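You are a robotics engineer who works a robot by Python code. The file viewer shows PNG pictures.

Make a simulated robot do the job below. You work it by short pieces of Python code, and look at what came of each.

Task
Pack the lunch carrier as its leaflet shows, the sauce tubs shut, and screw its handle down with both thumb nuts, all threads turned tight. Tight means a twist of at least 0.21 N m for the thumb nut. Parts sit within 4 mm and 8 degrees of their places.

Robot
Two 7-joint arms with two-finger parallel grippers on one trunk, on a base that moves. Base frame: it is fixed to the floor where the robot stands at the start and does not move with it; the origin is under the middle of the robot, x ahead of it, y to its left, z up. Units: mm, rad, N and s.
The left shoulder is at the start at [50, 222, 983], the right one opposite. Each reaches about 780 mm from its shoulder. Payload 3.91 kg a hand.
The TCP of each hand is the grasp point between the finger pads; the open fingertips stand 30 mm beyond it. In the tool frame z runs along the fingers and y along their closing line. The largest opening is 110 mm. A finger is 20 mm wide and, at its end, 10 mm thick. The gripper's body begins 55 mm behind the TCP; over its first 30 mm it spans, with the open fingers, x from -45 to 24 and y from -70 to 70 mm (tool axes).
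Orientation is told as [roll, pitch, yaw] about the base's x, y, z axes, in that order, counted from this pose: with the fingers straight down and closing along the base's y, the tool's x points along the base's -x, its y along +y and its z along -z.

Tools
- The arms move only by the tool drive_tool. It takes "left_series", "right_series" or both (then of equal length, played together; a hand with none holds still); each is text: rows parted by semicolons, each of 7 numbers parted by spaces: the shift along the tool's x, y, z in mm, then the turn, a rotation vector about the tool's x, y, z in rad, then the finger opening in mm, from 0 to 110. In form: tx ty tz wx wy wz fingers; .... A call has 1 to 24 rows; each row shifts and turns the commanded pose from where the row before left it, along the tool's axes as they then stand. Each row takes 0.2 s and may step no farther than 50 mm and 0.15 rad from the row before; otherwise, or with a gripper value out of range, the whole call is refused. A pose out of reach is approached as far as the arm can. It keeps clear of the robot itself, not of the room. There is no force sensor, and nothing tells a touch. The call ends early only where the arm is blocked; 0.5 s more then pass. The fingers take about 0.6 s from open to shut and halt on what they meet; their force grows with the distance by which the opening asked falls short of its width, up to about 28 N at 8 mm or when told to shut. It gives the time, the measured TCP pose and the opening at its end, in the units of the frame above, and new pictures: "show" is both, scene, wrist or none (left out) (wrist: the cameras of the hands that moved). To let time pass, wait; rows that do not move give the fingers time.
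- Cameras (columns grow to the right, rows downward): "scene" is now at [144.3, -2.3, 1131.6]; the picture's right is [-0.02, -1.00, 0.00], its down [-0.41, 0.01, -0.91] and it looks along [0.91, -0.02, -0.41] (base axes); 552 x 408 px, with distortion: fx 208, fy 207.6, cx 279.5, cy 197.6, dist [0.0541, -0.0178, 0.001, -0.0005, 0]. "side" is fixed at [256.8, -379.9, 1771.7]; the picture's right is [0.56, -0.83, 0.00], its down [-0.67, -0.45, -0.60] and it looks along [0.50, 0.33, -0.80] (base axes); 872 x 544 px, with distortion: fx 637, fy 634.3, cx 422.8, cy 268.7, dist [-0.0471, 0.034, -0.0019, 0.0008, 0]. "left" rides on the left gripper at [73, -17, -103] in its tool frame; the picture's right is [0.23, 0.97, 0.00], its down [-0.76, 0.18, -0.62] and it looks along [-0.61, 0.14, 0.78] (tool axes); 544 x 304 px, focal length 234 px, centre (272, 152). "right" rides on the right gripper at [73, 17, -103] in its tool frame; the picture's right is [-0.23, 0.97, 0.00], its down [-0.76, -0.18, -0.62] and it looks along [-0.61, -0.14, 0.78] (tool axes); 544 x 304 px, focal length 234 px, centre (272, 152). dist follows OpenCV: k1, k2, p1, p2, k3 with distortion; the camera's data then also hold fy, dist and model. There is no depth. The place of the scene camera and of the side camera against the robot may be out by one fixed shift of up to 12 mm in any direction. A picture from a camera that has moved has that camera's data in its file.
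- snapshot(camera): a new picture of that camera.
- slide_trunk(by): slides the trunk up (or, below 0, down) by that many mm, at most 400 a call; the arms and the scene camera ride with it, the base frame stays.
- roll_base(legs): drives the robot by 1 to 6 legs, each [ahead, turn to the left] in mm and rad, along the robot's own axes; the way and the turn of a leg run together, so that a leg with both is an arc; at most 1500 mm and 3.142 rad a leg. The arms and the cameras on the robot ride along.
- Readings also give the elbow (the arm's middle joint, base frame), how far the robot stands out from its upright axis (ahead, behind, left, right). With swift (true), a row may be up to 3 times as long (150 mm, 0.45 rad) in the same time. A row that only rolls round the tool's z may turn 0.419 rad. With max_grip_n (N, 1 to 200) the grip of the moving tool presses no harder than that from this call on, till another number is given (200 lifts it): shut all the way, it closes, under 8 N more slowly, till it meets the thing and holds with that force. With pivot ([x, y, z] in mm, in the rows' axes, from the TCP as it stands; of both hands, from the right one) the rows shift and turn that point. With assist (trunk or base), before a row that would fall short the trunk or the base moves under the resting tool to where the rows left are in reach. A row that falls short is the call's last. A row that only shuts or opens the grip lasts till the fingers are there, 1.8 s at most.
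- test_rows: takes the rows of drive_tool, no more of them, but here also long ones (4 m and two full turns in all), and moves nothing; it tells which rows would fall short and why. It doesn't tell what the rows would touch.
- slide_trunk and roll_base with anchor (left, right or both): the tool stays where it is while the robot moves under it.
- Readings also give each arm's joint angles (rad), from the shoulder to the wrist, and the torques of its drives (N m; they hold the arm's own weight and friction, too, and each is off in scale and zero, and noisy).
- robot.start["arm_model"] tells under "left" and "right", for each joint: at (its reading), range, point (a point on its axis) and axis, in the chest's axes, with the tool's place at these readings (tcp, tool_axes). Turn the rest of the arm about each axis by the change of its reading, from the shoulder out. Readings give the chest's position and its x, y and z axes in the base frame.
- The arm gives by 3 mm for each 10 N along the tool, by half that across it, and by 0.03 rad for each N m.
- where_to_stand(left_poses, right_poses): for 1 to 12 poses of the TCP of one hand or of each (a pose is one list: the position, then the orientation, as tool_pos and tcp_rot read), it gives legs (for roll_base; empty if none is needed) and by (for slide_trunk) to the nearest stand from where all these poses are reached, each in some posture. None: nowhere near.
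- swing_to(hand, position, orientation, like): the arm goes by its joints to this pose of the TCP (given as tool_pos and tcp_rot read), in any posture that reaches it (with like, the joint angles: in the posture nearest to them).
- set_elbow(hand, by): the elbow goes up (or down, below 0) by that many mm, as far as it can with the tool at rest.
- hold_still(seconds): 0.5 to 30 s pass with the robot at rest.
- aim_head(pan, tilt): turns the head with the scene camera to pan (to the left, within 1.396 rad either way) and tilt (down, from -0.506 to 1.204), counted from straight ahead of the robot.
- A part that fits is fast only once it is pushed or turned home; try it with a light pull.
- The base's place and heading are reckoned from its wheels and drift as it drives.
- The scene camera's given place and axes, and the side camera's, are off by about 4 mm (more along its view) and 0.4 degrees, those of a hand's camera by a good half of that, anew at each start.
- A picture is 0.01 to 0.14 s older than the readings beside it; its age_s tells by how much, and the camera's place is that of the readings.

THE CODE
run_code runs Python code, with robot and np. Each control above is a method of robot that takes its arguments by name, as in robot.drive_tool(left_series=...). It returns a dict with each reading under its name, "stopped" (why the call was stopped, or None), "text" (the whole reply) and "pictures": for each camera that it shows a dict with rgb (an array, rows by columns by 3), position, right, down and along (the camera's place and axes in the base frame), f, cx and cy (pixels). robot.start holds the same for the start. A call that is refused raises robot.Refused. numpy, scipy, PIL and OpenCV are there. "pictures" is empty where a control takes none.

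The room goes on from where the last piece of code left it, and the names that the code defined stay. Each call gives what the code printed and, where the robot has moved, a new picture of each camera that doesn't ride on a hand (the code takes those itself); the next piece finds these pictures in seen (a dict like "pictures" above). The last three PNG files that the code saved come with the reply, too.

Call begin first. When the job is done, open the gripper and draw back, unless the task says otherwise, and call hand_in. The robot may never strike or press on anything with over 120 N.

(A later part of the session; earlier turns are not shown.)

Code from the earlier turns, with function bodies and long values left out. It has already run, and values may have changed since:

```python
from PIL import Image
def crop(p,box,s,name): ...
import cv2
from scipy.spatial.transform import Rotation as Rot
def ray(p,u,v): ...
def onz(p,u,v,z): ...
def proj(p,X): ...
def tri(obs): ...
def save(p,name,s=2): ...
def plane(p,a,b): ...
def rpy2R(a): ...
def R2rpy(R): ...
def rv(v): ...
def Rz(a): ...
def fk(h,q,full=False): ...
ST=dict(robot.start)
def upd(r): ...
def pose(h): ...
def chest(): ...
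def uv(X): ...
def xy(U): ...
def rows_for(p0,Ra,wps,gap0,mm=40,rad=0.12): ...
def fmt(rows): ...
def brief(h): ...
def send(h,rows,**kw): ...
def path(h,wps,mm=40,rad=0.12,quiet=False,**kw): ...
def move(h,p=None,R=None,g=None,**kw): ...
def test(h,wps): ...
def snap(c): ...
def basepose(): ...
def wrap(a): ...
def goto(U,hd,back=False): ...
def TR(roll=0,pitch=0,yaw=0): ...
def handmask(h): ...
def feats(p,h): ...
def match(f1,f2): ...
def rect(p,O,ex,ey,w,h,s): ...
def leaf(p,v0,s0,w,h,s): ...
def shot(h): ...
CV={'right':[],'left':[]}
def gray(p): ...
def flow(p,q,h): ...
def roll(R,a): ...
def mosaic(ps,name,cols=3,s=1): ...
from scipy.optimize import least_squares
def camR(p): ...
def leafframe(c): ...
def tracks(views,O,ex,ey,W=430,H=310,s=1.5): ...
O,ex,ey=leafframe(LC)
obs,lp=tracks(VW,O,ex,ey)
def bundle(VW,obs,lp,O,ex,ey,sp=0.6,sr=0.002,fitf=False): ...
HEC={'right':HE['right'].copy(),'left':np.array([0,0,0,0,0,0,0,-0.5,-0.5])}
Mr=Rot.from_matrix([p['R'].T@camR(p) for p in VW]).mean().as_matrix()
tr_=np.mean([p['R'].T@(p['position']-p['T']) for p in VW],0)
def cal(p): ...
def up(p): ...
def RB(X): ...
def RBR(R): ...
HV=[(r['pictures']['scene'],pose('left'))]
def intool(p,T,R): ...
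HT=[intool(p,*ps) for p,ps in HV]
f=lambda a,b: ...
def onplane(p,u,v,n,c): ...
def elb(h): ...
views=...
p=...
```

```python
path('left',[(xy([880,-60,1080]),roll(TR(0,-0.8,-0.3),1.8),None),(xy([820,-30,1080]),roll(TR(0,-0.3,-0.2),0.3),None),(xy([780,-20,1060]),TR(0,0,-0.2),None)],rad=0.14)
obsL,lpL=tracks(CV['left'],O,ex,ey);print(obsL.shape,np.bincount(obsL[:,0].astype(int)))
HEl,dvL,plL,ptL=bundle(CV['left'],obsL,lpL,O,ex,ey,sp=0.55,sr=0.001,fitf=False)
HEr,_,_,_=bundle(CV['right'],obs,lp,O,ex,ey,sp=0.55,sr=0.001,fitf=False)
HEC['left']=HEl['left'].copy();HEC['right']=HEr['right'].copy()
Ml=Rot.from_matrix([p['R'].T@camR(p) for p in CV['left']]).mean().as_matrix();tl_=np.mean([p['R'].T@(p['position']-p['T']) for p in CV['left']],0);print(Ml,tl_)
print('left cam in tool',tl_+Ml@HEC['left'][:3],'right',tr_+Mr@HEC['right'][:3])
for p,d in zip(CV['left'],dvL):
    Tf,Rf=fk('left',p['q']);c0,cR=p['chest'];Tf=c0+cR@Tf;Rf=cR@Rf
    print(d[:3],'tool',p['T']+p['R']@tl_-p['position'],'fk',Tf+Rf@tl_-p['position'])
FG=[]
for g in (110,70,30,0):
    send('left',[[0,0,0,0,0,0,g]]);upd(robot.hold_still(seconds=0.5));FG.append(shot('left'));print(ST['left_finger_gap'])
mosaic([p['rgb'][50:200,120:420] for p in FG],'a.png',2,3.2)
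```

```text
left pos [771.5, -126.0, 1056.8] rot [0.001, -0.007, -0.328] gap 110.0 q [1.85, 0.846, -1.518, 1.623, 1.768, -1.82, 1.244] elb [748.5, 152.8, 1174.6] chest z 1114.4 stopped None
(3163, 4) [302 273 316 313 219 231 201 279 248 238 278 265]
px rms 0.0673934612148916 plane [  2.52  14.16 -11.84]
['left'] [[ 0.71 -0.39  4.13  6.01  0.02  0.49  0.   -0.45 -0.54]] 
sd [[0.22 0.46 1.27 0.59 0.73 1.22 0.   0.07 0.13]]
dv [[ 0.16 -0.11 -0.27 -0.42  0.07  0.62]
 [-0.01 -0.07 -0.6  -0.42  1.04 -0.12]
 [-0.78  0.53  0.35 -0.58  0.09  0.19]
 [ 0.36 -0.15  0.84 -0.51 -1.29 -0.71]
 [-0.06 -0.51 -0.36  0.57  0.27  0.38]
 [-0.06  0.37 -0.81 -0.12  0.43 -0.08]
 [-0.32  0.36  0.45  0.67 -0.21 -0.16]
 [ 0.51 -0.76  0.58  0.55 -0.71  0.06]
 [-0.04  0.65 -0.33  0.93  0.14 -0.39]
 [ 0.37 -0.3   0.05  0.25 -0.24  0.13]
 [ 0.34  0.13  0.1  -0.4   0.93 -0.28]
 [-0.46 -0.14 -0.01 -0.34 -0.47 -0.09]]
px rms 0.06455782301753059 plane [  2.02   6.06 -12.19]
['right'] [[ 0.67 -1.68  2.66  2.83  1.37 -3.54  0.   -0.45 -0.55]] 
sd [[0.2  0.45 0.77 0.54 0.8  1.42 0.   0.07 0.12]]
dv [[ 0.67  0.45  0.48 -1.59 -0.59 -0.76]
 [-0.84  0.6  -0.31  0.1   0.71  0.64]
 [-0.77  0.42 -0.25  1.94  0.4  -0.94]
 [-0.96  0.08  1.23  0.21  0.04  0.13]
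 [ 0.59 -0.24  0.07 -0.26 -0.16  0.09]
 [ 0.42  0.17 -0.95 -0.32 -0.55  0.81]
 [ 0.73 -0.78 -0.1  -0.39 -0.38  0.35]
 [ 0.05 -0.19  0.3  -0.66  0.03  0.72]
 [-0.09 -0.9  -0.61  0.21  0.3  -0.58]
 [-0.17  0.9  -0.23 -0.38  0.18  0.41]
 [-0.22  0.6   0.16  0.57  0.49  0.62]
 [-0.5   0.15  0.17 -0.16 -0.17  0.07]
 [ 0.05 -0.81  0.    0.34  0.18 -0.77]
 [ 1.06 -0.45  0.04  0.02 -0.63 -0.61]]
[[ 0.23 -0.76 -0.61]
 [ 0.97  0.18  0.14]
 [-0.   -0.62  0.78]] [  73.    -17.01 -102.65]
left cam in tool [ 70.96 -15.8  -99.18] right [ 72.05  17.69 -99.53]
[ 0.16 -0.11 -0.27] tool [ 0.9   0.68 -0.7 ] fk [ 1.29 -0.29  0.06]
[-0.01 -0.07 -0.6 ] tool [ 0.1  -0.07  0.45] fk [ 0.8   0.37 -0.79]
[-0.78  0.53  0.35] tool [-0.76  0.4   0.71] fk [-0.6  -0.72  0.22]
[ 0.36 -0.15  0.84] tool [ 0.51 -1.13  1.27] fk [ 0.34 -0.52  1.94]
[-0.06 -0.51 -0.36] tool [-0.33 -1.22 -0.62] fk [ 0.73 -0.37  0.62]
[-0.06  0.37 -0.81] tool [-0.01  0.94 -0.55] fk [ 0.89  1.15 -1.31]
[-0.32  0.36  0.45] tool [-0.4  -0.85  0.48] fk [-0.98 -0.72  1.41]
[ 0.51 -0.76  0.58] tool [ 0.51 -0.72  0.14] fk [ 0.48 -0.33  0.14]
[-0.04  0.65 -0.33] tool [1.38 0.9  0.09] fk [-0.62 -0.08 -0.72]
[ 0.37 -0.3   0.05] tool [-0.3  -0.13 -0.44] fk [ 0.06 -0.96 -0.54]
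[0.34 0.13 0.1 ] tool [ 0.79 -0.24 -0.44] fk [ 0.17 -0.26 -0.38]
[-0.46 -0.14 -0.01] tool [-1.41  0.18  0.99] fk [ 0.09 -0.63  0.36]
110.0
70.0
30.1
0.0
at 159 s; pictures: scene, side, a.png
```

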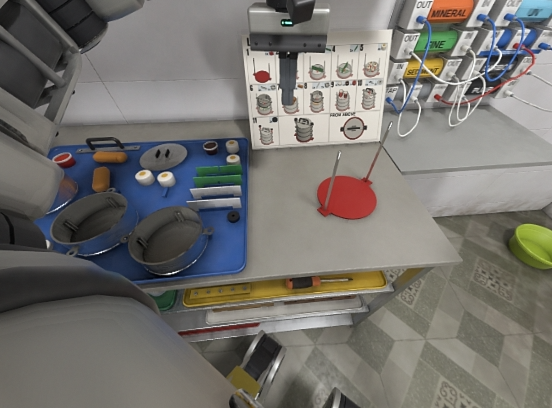

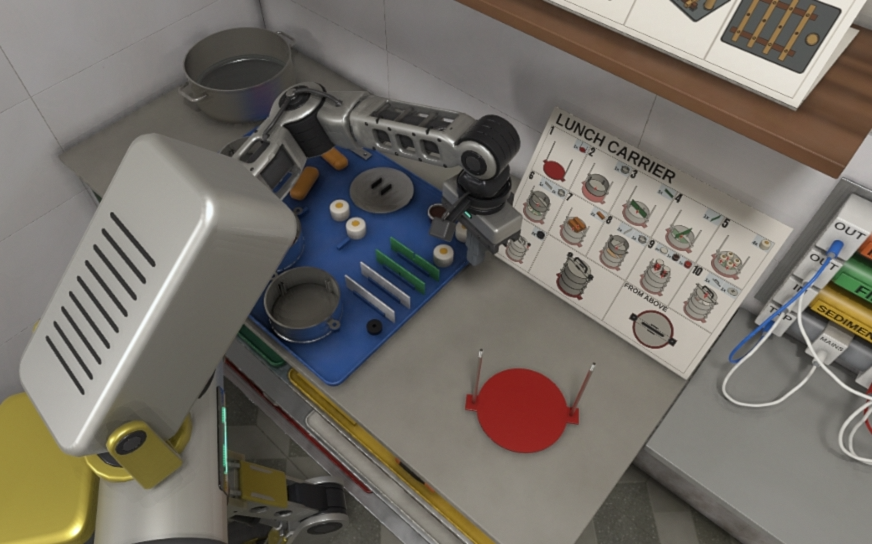

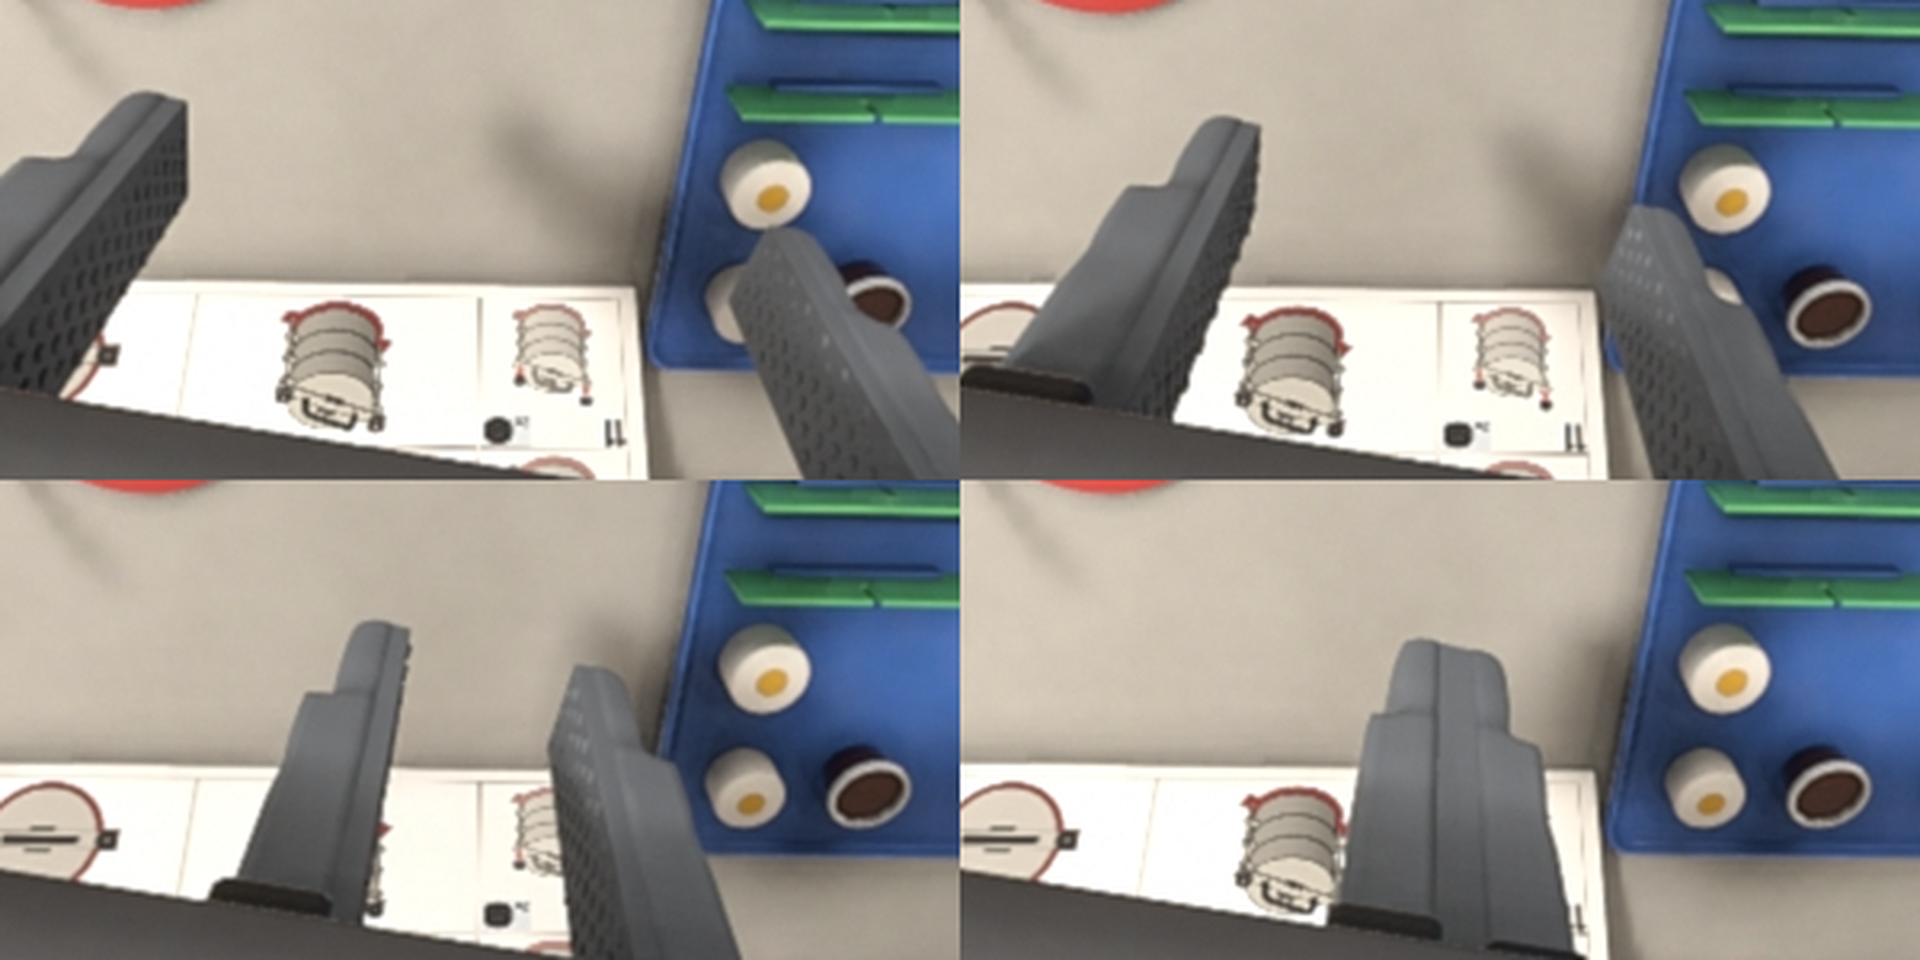

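```python
def toolcam(h,shift=(0,0,0)):
    M,t=(Ml,tl_) if h=='left' else (Mr,tr_);he=HEC[h];Rc=M@rv(he[3:6]/1000)
    return dict(position=t+M@he[:3]-np.array(shift,float),right=Rc[:,0],down=Rc[:,1],along=Rc[:,2],f=234.4,cx=271.5,cy=151.5)
f=lambda a,b:(a/3.2-0.5+120,b/3.2-0.5+50)
print('front',tri([(toolcam('left',(0,y,0)),*f(*a)) for y,a in [(-55,(187,101)),(55,(765,229)),(-35,(300,125)),(35,(670,207)),(-15,(410,148)),(15,(576,186))]]))
print('back',tri([(toolcam('left',(0,y,0)),*f(*a)) for y,a in [(-55,(187,197)),(55,(730,299)),(35,(642,278)),(15,(548,262))]]))
tc=toolcam('left')
for nm,a in [('tip outer -',(445,165)),('tip outer +',(540,180)),('mid -',(432,200)),('mid +',(547,215)),('step -',(412,235)),('step +',(578,265)),('pad -',(480,200)),('pad +',(516,205))]:
    print(nm,onplane(tc,*f(*a),[1,0,0],10))
```

```text
front (array([10.3 , -0.4 , 27.56]), [0.3, 0.7, 0.4, 0.3, 0.6, 1.0])
back (array([-7.38, -0.04, 27.25]), [0.9, 0.3, 0.7, 0.3])
tip outer - [10.   -9.21 25.23]
tip outer + [10.    8.7  27.32]
mid - [ 10.   -10.82  11.57]
mid + [10.    9.2  14.54]
step - [ 10.   -13.23  -0.43]
step + [10.   13.37  0.38]
pad - [10.   -2.67 14.95]
pad + [10.    3.71 15.82]
at 159 s; pictures: none, as the robot has not moved
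```

```python
def shot(h,wait=0.5):
    if wait: r=upd(robot.hold_still(seconds=wait))
    p=dict(robot.snapshot(camera=h)['pictures'][h])
    p['T'],p['R']=pose(h);p['hand']=h;p['q']=np.array(ST[h+'_joint angles']);p['chest']=chest();p['gap']=ST[h+'_finger_gap'];p['t']=ST['time_s']
    # fuse the two pose readings
    M,t=(Ml,tl_) if h=='left' else (Mr,tr_)
    Rt=camR(p)@M.T; Tc=np.array(p['position'])-Rt@t
    Tf,Rf=fk(h,p['q']);c0,cR=p['chest'];Tf=c0+cR@Tf
    p['Traw']=p['T'];p['Tc']=Tc;p['Tfk']=Tf
    p['T']=0.5*(Tc+p['T']);p['R']=Rt
    tc=toolcam(h);p['position']=p['T']+Rt@tc['position']
    for k in('right','down','along'): p[k]=Rt@tc[k]
    p['cx'],p['cy'],p['f']=271.5,151.5,234.4
    return p
def lookpose(h,X,R,dist,px=(272,85)):
    tc=toolcam(h);o,d=ray(tc,*px);return np.array(X,float)-R@(o+d*dist)
CB=[]
Cc=xy([742,-179,900])
for yaw in (-0.4,0.45,-1.15,-2.0):
    Rr=TR(0,0,yaw);T=lookpose('left',Cc,Rr,265,(272,80));t=test('left',[(T,Rr,110)])
    if not t.startswith('every'): print(yaw,t);continue
    move('left',T,Rr,110,quiet=True);CB.append(shot('left'));print(uv(pose('left')[0]),ST['left_joint angles'],elb('left'))
mosaic([p['rgb'][:200,100:450] for p in CB],'a.png',2,2.8)
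```

```text
[ 716.86 -177.84 1047.9 ] [1.792, 0.351, -1.504, 1.316, 1.737, -1.761, 1.215] [ 709.76  104.78 1180.3 ]
[ 725.85 -192.76 1048.  ] [1.813, 0.288, -1.546, 1.201, 1.754, -1.74, 2.009] [ 701.92   90.39 1186.6 ]
[ 726.17 -160.22 1047.9 ] [1.787, 0.408, -1.487, 1.36, 1.728, -1.768, 0.463] [ 717.23  118.81 1177.6 ]
[ 744.85 -158.09 1047.  ] [1.751, 0.41, -1.447, 1.3, 1.679, -1.803, -0.454] [ 719.58  122.36 1169.1 ]
at 169 s; pictures: scene, side, a.png
```

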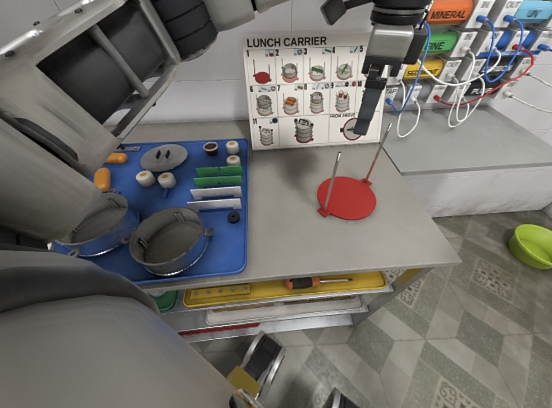

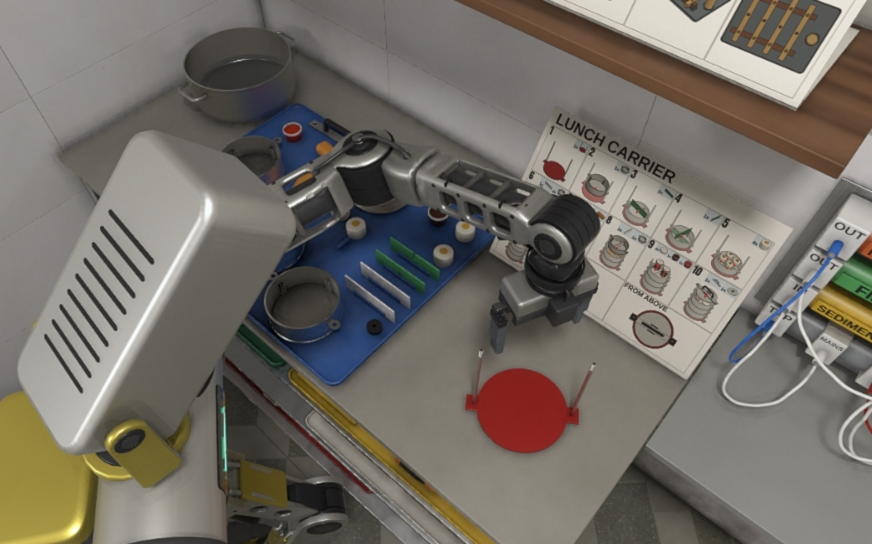

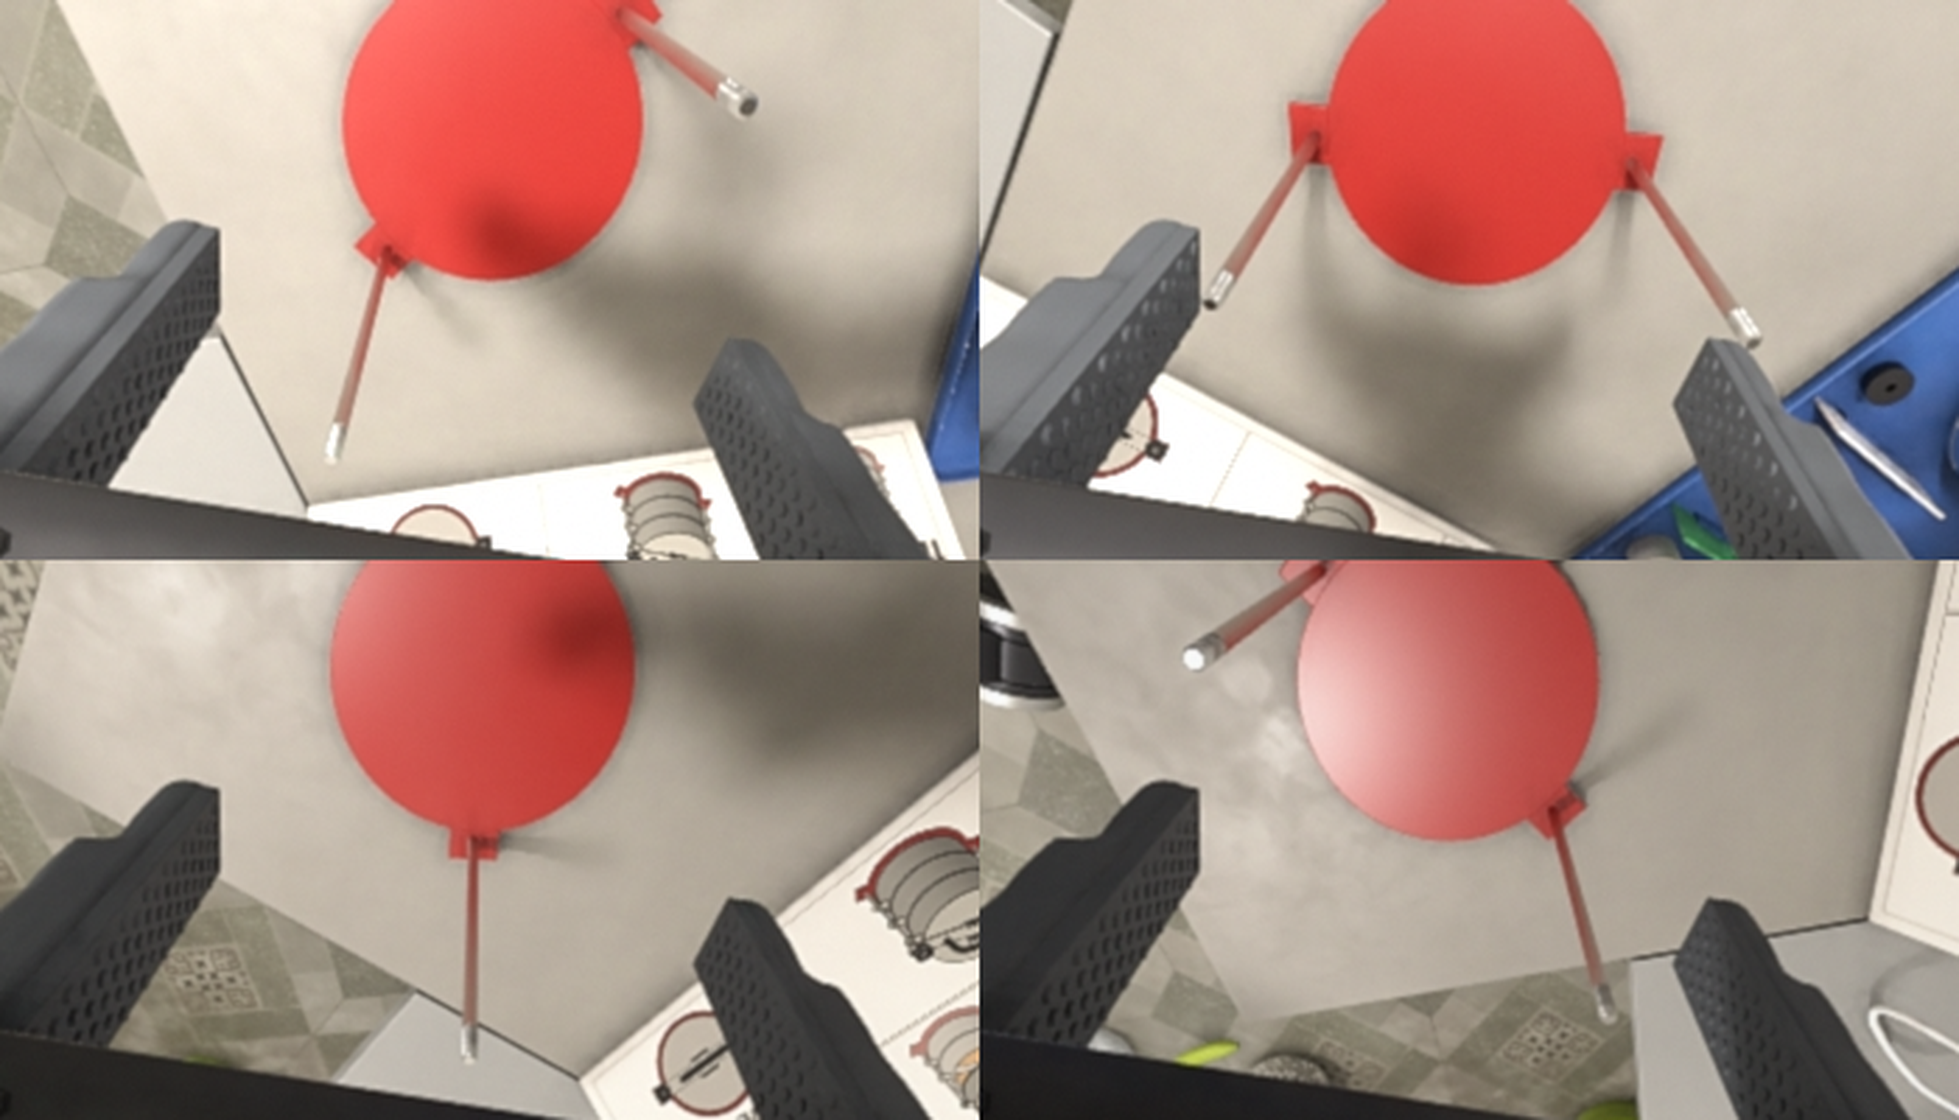

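```python
from scipy.ndimage import map_coordinates,gaussian_filter
from PIL import ImageDraw
f=lambda a,b:(a/2.8-0.5+100,b/2.8-0.5)
RL=tri([(CB[0],*f(747,104)),(CB[1],*f(772,342)),(CB[3],*f(215,99))]);RR=tri([(CB[0],*f(332,457)),(CB[1],*f(231,303)),(CB[2],*f(469,498)),(CB[3],*f(628,458))])
print(RL,RR,np.linalg.norm(RL[0]-RR[0]),(RL[0]+RR[0])/2)
print('thread start',tri([(CB[0],*f(724,91)),(CB[1],*f(758,314)),(CB[3],*f(237,87))]),tri([(CB[0],*f(339,425)),(CB[1],*f(246,276)),(CB[2],*f(470,466)),(CB[3],*f(622,428))]))
def circ(c,r,n=90,R=np.eye(3),a0=0,a1=2*np.pi):
    a=np.linspace(a0,a1,n,endpoint=(a1-a0<6.28));P_=np.c_[np.cos(a),np.sin(a),0*a];N=P_@R.T
    return np.array(c,float)+r*N,np.c_[-np.sin(a),np.cos(a),0*a]@R.T
def seg(a,b,n=20):
    a,b=np.array(a,float),np.array(b,float);t=np.linspace(0,1,n)[:,None];return a+t*(b-a),np.tile((b-a)/np.linalg.norm(b-a),(n,1))
_fm={}
def fmask(p):
    """255 where the hand does not hide the picture"""
    if 'hand' not in p: return np.full(p['rgb'].shape[:2],255,np.uint8)
    key=(p['hand'],round(p['gap']))
    if key not in _fm:
        tc=toolcam(p['hand']);m=np.full((304,544),255,np.uint8);g=p['gap']/2
        boxes=[((-45,22),(-66,66),(-75,-55))]
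        for s in(-1,1): boxes+=[((-9,11),(s*g,s*(g+10.5)),(0,28)),((-10,11),(s*g,s*(g+14.5)),(-55,0.5)),((-14,14),(s*g,s*(g+16)),(-58,-44))]
        for b in boxes:
            q=proj(tc,[(x,y,z) for x in b[0] for y in b[1] for z in b[2]]);cv2.fillConvexPoly(m,cv2.convexHull(np.round(q).astype(np.int32)),0)
        m[235:]=0
        _fm[key]=cv2.erode(m,np.ones((5,5),np.uint8))
    return _fm[key]
def chan(p,kind):
    a=p['rgb'].astype(float);R_,G,B=a[...,0],a[...,1],a[...,2]
    return {'gray':(R_+G+B)/3,'red':R_-G,'blue':B-R_,'notblue':R_-B,'green':G-(R_+B)/2,'R':R_,'G':G,'B':B,'yellow':(R_+G)/2-B}[kind]
def efit(ps,model,x0,free=None,ranges=(6,3,2,1.5),thr=4,prior=None,verbose=True,sig=0.6):
    """model(x,p)->list of (pts,tangents,channel,polarity); polarity +1: brighter to the left of tangent seen from above (inside of a circle)"""
    x=np.array(x0,float);free=list(range(len(x))) if free is None else list(free);cache={}
    for rg in ranges:
        data=[]
        for ip,p in enumerate(ps):
            m=fmask(p);H,W=m.shape
            for ic,(Pt,Tn,ch,pol) in enumerate(model(x,p)):
                if len(Pt)==0: continue
                if (ip,ch) not in cache: cache[ip,ch]=gaussian_filter(chan(p,ch),sig)
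                q=proj(p,Pt);t=proj(p,Pt+0.1*Tn)-q;t/=np.linalg.norm(t,axis=1)[:,None];n=np.c_[t[:,1],-t[:,0]]
                ok=(q[:,0]>2)&(q[:,0]<W-3)&(q[:,1]>2)&(q[:,1]<H-3)&((Pt-p['position'])@p['along']>5)
                ok[ok]=m[q[ok,1].round().astype(int),q[ok,0].round().astype(int)]>0
                s=np.arange(-rg-0.5,rg+0.51,0.125);G=q[:,None,:]+s[None,:,None]*n[:,None,:]
                v=map_coordinates(cache[ip,ch],[G[...,1],G[...,0]],order=3 if rg<2.5 else 1,mode='nearest');d=v[:,8:]-v[:,:-8];sc=s[4:-4]
                d=abs(d) if pol==0 else d*pol
                k=d.argmax(1);ok&=(d.max(1)>thr)&(k>0)&(k<d.shape[1]-1)
                if ok.any(): data.append((ip,ic,np.where(ok)[0],(q+sc[k][:,None]*n)[ok],n[ok]))
        def res(z):
            y=x.copy();y[free]=z;ms=[model(y,p) for p in ps]
            r=[((proj(ps[ip],ms[ip][ic][0][i])-e)*n).sum(1) for ip,ic,i,e,n in data]
            if prior is not None: r.append(((y-np.array(x0,float))/np.array(prior,float))[free])
            return np.concatenate(r)
        s_=least_squares(res,x[free],loss='cauchy',f_scale=max(0.25,rg/6),x_scale='jac');x[free]=s_.x
    r=s_.fun
    if verbose: print('fit',np.round(x,3).tolist(),'n',len(r),'med|r| %.2f'%np.median(abs(r)),'inl %.2f'%np.mean(abs(r)<0.6))
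    return x
def overlay(p,curves,box=None,s=4,pad=12,col=(0,255,0)):
    qs=[proj(p,c[0] if isinstance(c,tuple) else c) for c in curves if len(c[0])]
    H,W=p['rgb'].shape[:2]
    if box is None:
        a=np.vstack(qs);box=(max(0,int(a[:,0].min()-pad)),max(0,int(a[:,1].min()-pad)),min(W,int(a[:,0].max()+pad)),min(H,int(a[:,1].max()+pad)))
    im=Image.fromarray(p['rgb']).crop(box);im=im.resize((int(im.width*s),int(im.height*s)),Image.BICUBIC);d=ImageDraw.Draw(im)
    for q in qs:
        for u,v in q:
            x,y=(u+0.5-box[0])*s,(v+0.5-box[1])*s;d.ellipse((x-1,y-1,x+1,y+1),fill=col)
    return np.array(im)
def tile(ims,name,cols=2):
    ims=list(ims);h=max(i.shape[0] for i in ims);w=max(i.shape[1] for i in ims);rows=(len(ims)+cols-1)//cols
    A=np.zeros((rows*h,min(cols,len(ims))*w,3),np.uint8)
    for k,i in enumerate(ims): A[k//cols*h:k//cols*h+i.shape[0],k%cols*w:k%cols*w+i.shape[1]]=i
    Image.fromarray(A).save(name)
c0=(RL[0]+RR[0])/2
mb=lambda x,p:[(*circ(x[:3],x[3],120),'red',1)]
xb=efit(CB,mb,[c0[0],c0[1],824,70],ranges=(10,4,2,1.5))
for p in CB: efit([p],mb,xb,free=[0,1])
tile([overlay(p,mb(xb,p)+[seg(RL[0],[*RL[0][:2],xb[2]]),seg(RR[0],[*RR[0][:2],xb[2]])],s=3.5) for p in CB],'a.png')
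```

```text
(array([ 671.5 , -200.19,  979.21]), [0.3, 0.3, 0.1]) (array([ 741.18, -340.98,  979.49]), [0.6, 0.1, 1.1, 0.6]) 157.08071283665436 [ 706.34 -270.58  979.35]
thread start (array([ 671.24, -200.63,  963.69]), [0.6, 1.0, 0.7]) (array([ 741.62, -341.73,  961.81]), [0.7, 0.2, 1.2, 0.8])
fit [706.374, -270.592, 807.397, 73.492] n 334 med|r| 0.21 inl 0.84
fit [706.48, -270.978, 807.397, 73.492] n 82 med|r| 0.12 inl 0.99
fit [706.06, -270.356, 807.397, 73.492] n 84 med|r| 0.11 inl 0.99
fit [706.844, -269.467, 807.397, 73.492] n 84 med|r| 0.11 inl 0.99
fit [706.333, -270.696, 807.397, 73.492] n 84 med|r| 0.14 inl 0.95
at 169 s; pictures: a.png
```

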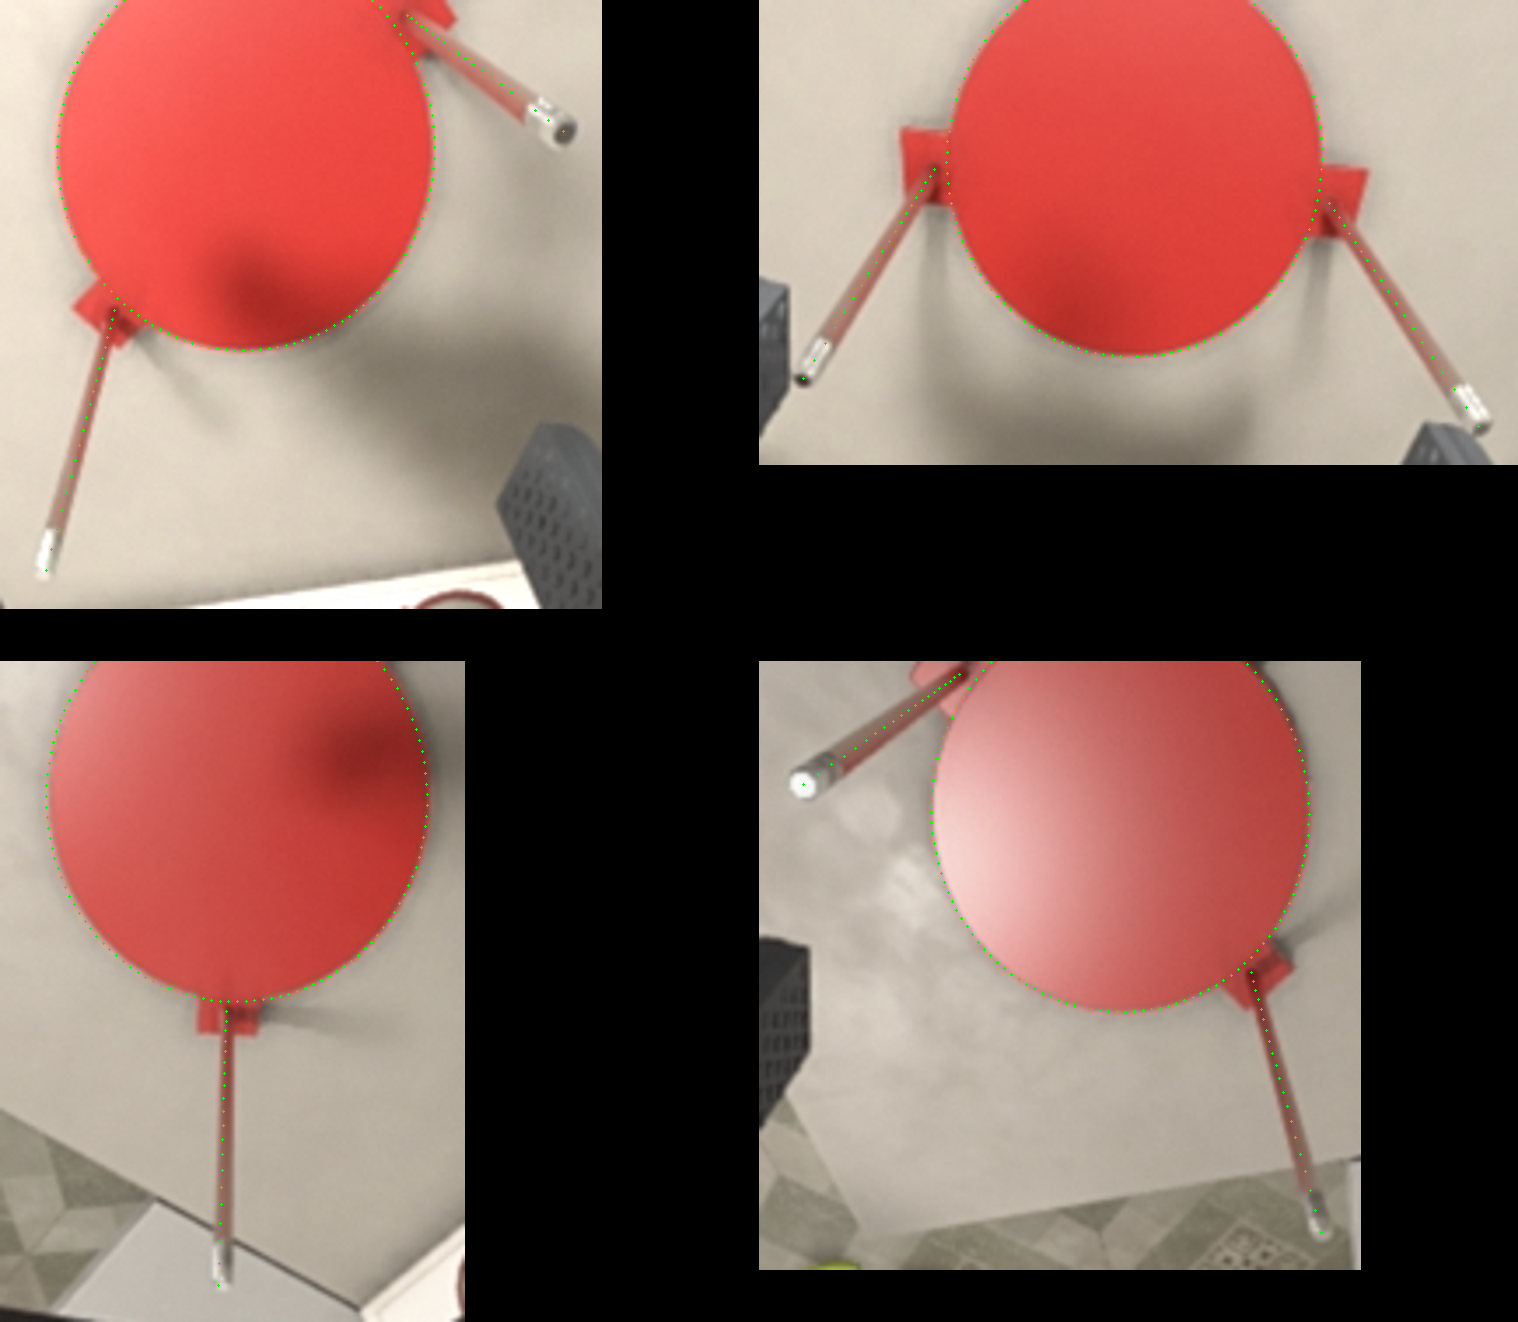

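```python
CAR=np.array([706.35,-270.6]);CA=np.arctan2(RR[0][1]-RL[0][1],RR[0][0]-RL[0][0]);print(CA,uv([*CAR,0]))
def go(h,wps,check=True,**kw):
    if check:
        t=test(h,wps)
        if not t.startswith('every'): print('NOT MOVED:',t);return None
    r=path(h,wps,quiet=True,**kw)
    if not kw.get('silent'): print(h[0],'uvz',uv(pose(h)[0]),'rot',ST[h+'_tcp_rot'],'gap',ST[h+'_finger_gap'],'q',np.array(ST[h+'_joint angles']),'elb',elb(h).round(),ST['stopped'] or '')
    return r
go('left',[(xy([780,0,1040]),TR(0,0,-0.8),None),(xy([790,200,1000]),TR(0,0,0),None)])
TB=[]
for U,yaw in (([695,372,865],0.3),([695,372,865],1.5),([695,372,865],2.4),([695,372,865],-0.9),([799,552,865],-0.5),([799,552,865],0.6),([799,552,865],1.7)):
    Rr=TR(0,0,yaw);T=lookpose('left',xy(U),Rr,225,(272,88))
    if go('left',[(T,Rr,110)]): TB.append(shot('left'))
mosaic([p['rgb'][:200,120:440] for p in TB],'a.png',3,2)
```

```text
-1.1112600336865068 [ 736.34 -173.07    0.  ]
l uvz [ 790.74  201.76 1002.2 ] rot [-0.004, 0.002, -0.136] gap 110.0 q [ 1.72  1.56 -1.46  1.94  1.67 -1.81  1.02] elb [ 628.  429. 1121.] 
l uvz [683.85 360.92 972.9 ] rot [0.001, -0.006, 0.158] gap 110.0 q [ 1.58  2.27 -1.39  2.21  1.68 -1.73  0.87] elb [ 435.  502. 1115.] 
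l uvz [698.34 358.25 973.3 ] rot [0.002, 0.002, 1.367] gap 110.0 q [ 1.53  2.22 -1.37  2.17  1.69 -1.69  2.09] elb [ 452.  498. 1126.] 
l uvz [710.42 365.84 972.2 ] rot [-0.001, -0.004, 2.261] gap 110.0 q [ 1.48  2.2  -1.36  2.11  1.69 -1.67  2.95] elb [ 462.  499. 1132.] 
NOT MOVED: left hand would fall short: row 1, 2, 3 (row 1: joint 2, 7 at its end (1 is at the shoulder); short by 7.0 mm and 0.524 rad; another posture of the arm reaches the last pose; with assist the robot looks for a place from which the rows are in reach)
l uvz [781.81 555.07 973.1 ] rot [-0.001, -0.001, -0.628] gap 110.0 q [ 1.48  2.05 -1.38  1.26  1.58 -1.69 -0.64] elb [ 500.  491. 1130.] 
l uvz [790.78 539.54 973.3 ] rot [0.001, 0.0, 0.465] gap 110.0 q [ 1.46  2.02 -1.36  1.29  1.59 -1.69  0.5 ] elb [ 512.  491. 1126.] 
l uvz [805.64 538.63 971.9 ] rot [-0.003, 0.006, 1.572] gap 110.0 q [ 1.49  1.97 -1.38  1.23  1.57 -1.69  1.59] elb [ 521.  486. 1129.]
at 193 s; pictures: scene, side, a.png
```

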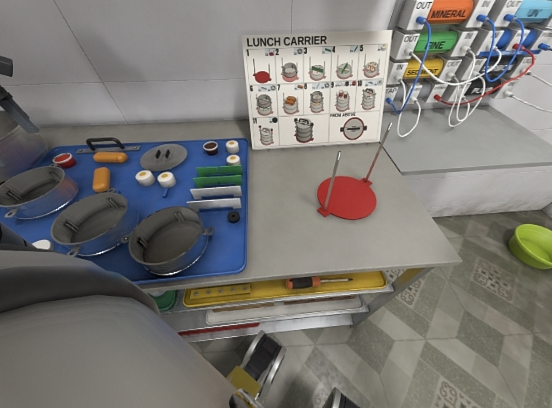

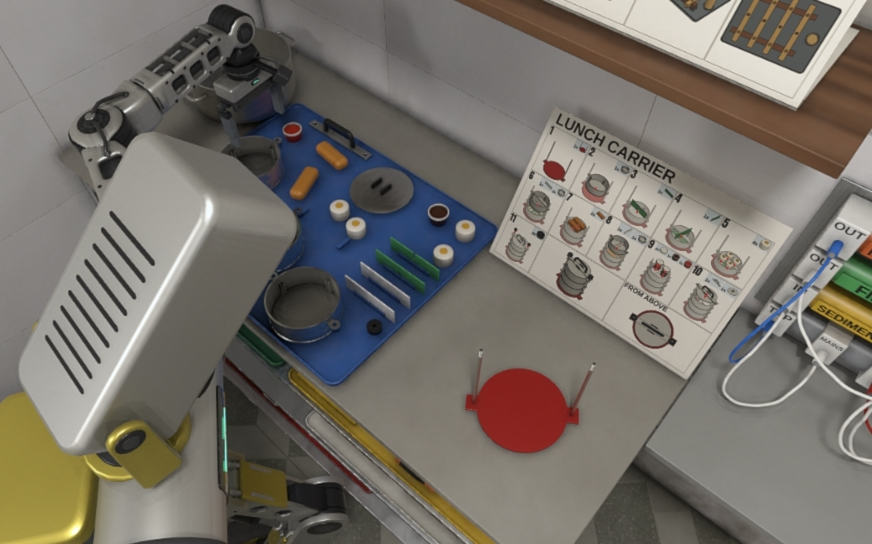

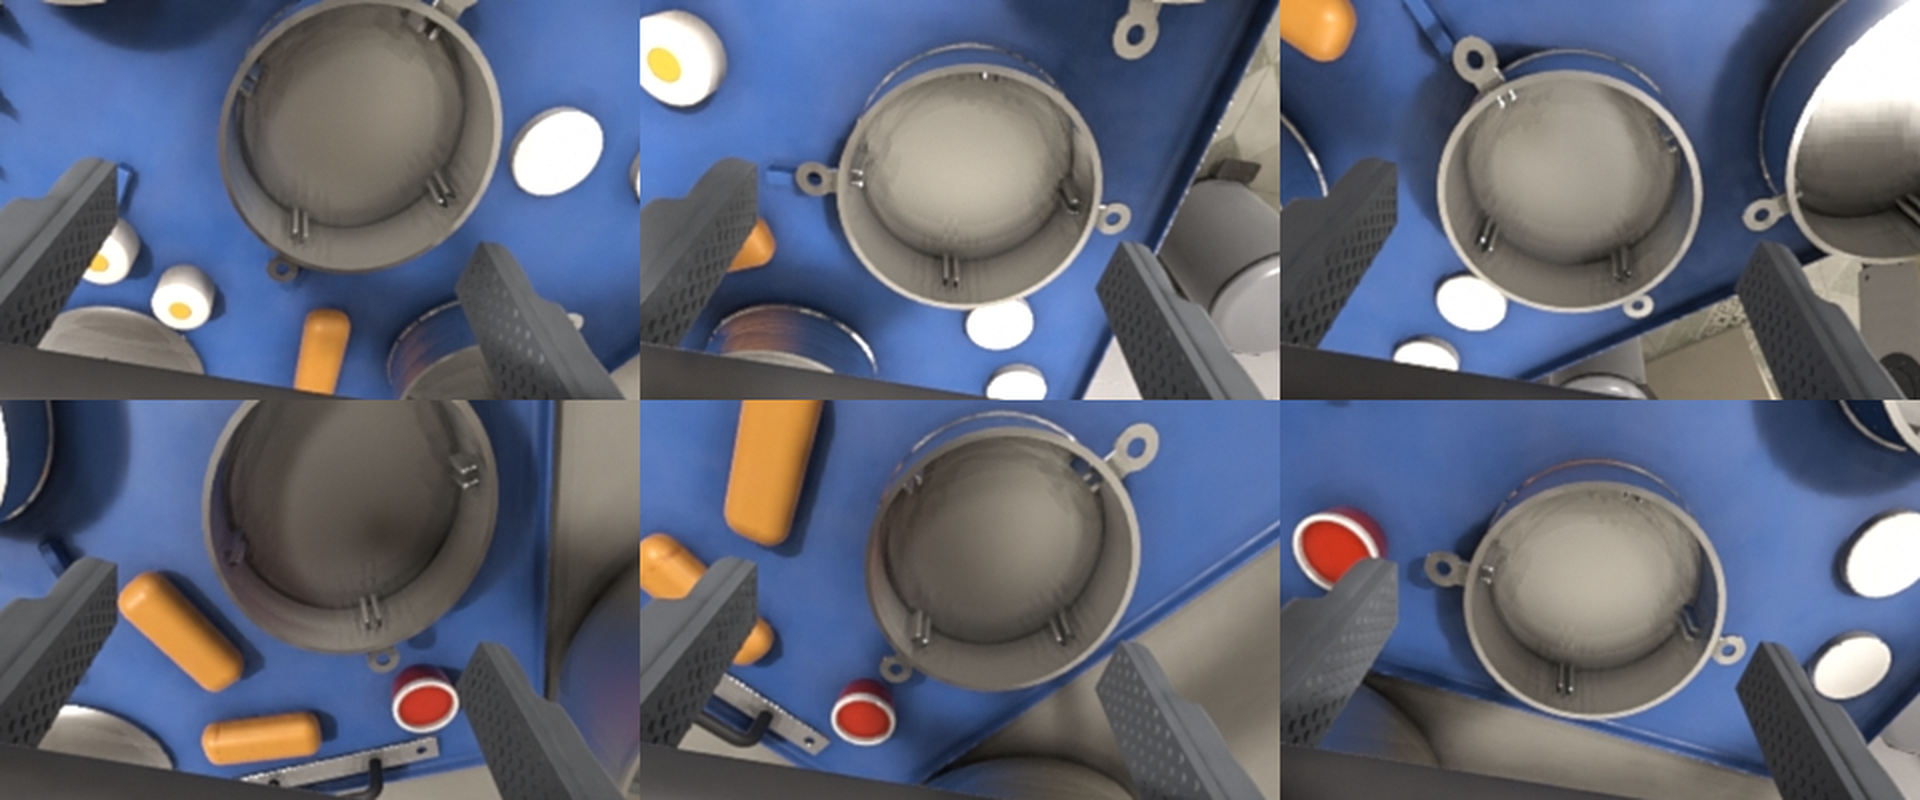

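```python
f=lambda a,b:(a%640/2-0.5+120,b%400/2-0.5)
eB1=tri([(TB[0],*f(283,269)),(TB[1],*f(815,179)),(TB[2],*f(1476,61))]);eB2=tri([(TB[1],*f(1113,218)),(TB[2],*f(1638,306))])
eA1=tri([(TB[3],*f(383,659)),(TB[4],*f(896,668)),(TB[5],*f(1444,568))]);eA2=tri([(TB[4],*f(1136,447)),(TB[5],*f(1729,650))])
for a,b in((eB1,eB2),(eA1,eA2)): print(a,b,np.linalg.norm(a[0]-b[0]))
def mtin(x,p):
    # x: cx,cy,ztop,yaw,Rout,earR,zear,rhole,rring
    out=[(*circ(x[:3],x[4],120),'notblue',1)]
    for s in(0,np.pi):
        a=x[3]+s;c=[x[0]+x[5]*np.cos(a),x[1]+x[5]*np.sin(a),x[6]]
        out+=[(*circ(c,x[7],16),'notblue',-1),(*circ(c,x[8],24,a0=a-2.0,a1=a+2.0),'notblue',1)]
    return out
XT={}
for nm,(a,b),ps in(('B',(eB1,eB2),TB[:3]),('A',(eA1,eA2),TB[3:6])):
    c=(a[0]+b[0])/2;d=a[0]-b[0]
    x=efit(ps,mtin,[c[0],c[1],c[2]+3,np.arctan2(d[1],d[0]),65,78,c[2],4.5,10],ranges=(5,3,2,1.5));XT[nm]=x
tile([overlay(p,mtin(XT['B' if i<3 else 'A'],p),s=4.5) for i,p in enumerate(TB) if i in(1,2,4,5)],'a.png')
```

```text
(array([804.  , 285.69, 848.74]), [0.3, 0.4, 0.2]) (array([649.39, 304.04, 849.39]), [0.3, 0.3]) 155.69771133540274
(array([933.92, 457.96, 846.16]), [0.1, 0.4, 0.4]) (array([776.7 , 469.75, 847.68]), [0.3, 0.3]) 157.66565128271083
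fit [726.851, 295.006, 858.374, -0.118, 65.602, 77.985, 849.401, 3.271, 9.232] n 530 med|r| 0.24 inl 0.83
fit [855.249, 464.432, 855.953, -0.08, 66.16, 78.708, 846.74, 3.624, 9.251] n 514 med|r| 0.24 inl 0.85
at 193 s; pictures: a.png
```

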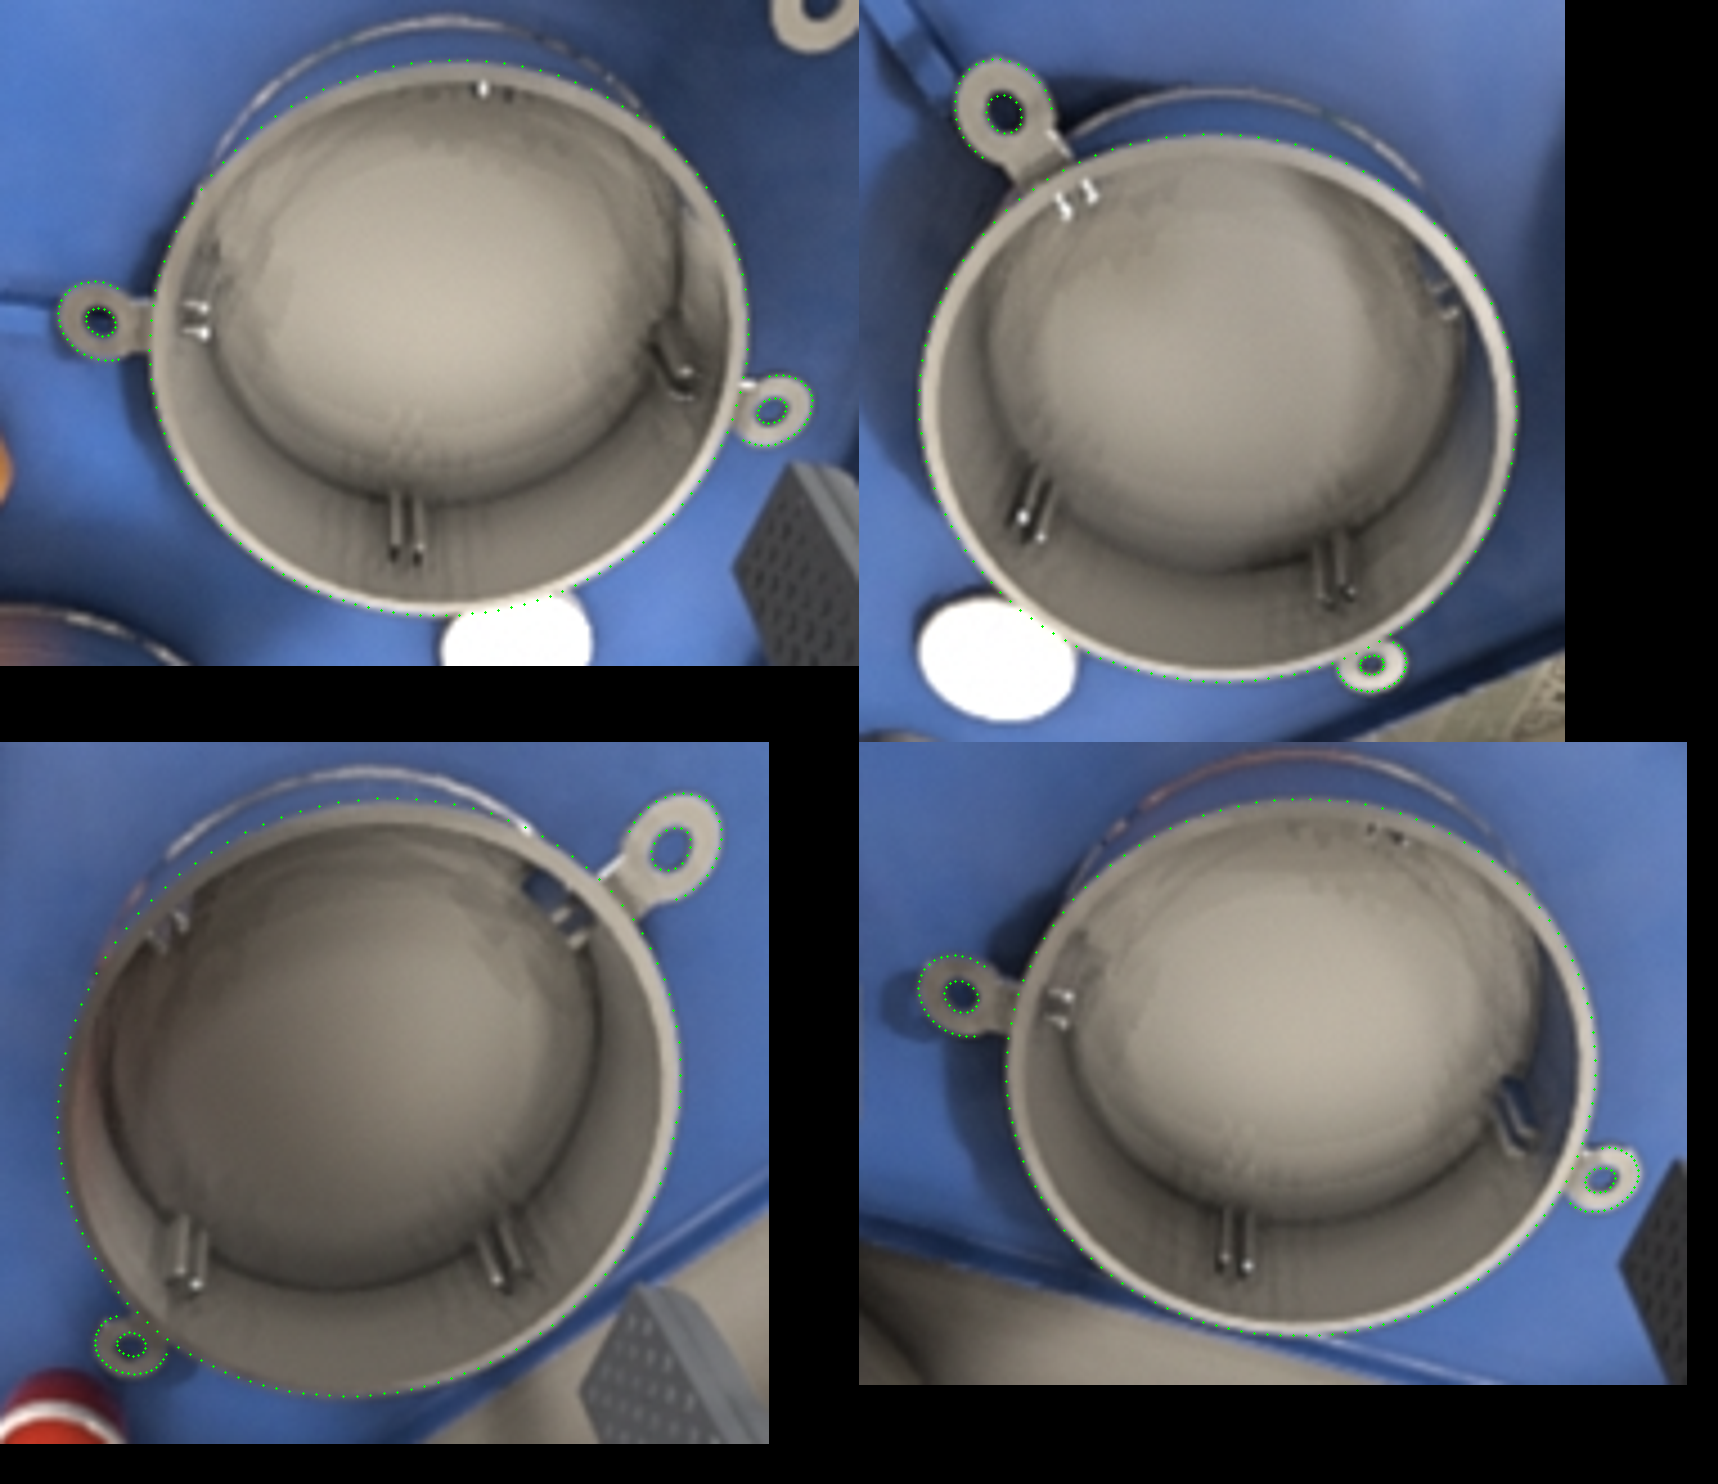

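```python
PV=[]
for U,yaw,pit,d in (([880,455,830],1.2,-0.1,215),([880,455,830],0.0,-0.2,215),([880,300,830],-0.6,-0.1,215),([880,300,830],0.9,-0.1,215),([925,140,830],0.9,-0.1,215),([925,140,830],-0.4,-0.1,215),([800,140,830],-0.2,0,215),([800,140,830],1.5,0,215),([800,140,830],-1.6,0,215)):
    Rr=TR(0,pit,yaw);T=lookpose('left',xy(U),Rr,d,(272,88))
    if go('left',[(T,Rr,110)]): PV.append(shot('left'))
mosaic([p['rgb'][:200,100:440] for p in PV[:6]],'a.png',2,2.6);mosaic([p['rgb'][:200,100:440] for p in PV[6:]],'b.png',2,2.8)
```

```text
l uvz [875.36 434.67 927.5 ] rot [0.004, -0.101, 1.066] gap 110.0 q [ 1.42  1.75 -1.45  1.34  1.51 -1.54  1.43] elb [ 588.  462. 1125.] 
l uvz [849.74 450.16 923.7 ] rot [0.002, -0.207, -0.145] gap 110.0 q [ 1.44  1.97 -1.5   1.53  1.58 -1.32  0.19] elb [ 525.  487. 1125.] 
l uvz [859.03 309.74 927.5 ] rot [0.0, -0.098, -0.733] gap 110.0 q [ 1.4   1.72 -1.41  1.66  1.6  -1.46 -0.03] elb [ 592.  460. 1118.] 
l uvz [871.24 280.01 927.  ] rot [0.0, -0.099, 0.766] gap 110.0 q [ 1.33  1.58 -1.31  1.64  1.48 -1.59  1.59] elb [ 624.  432. 1111.] 
l uvz [914.36 122.28 927.5 ] rot [0.002, -0.103, 0.764] gap 110.0 q [ 1.38  1.09 -1.26  1.38  1.36 -1.71  1.78] elb [ 709.  318. 1084.] 
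l uvz [906.99 146.1  927.  ] rot [-0.007, -0.098, -0.537] gap 110.0 q [ 1.36  1.24 -1.27  1.5   1.46 -1.58  0.47] elb [ 690.  360. 1089.] 
l uvz [787.59 137.25 927.2 ] rot [0.006, -0.005, -0.334] gap 110.0 q [ 1.29  1.4  -1.25  1.98  1.54 -1.63  1.  ] elb [ 663.  396. 1098.] 
l uvz [802.87 127.32 929.5 ] rot [-0.001, -0.004, 1.36] gap 110.0 q [ 1.31  1.35 -1.25  1.9   1.53 -1.65  2.67] elb [ 673.  385. 1096.] 
l uvz [794.47 152.01 929.9 ] rot [0.0, -0.005, -1.735] gap 110.0 q [ 1.2   1.43 -1.15  1.94  1.55 -1.64 -0.47] elb [ 656.  401. 1101.]
at 220 s; pictures: scene, side, a.png, b.png
```

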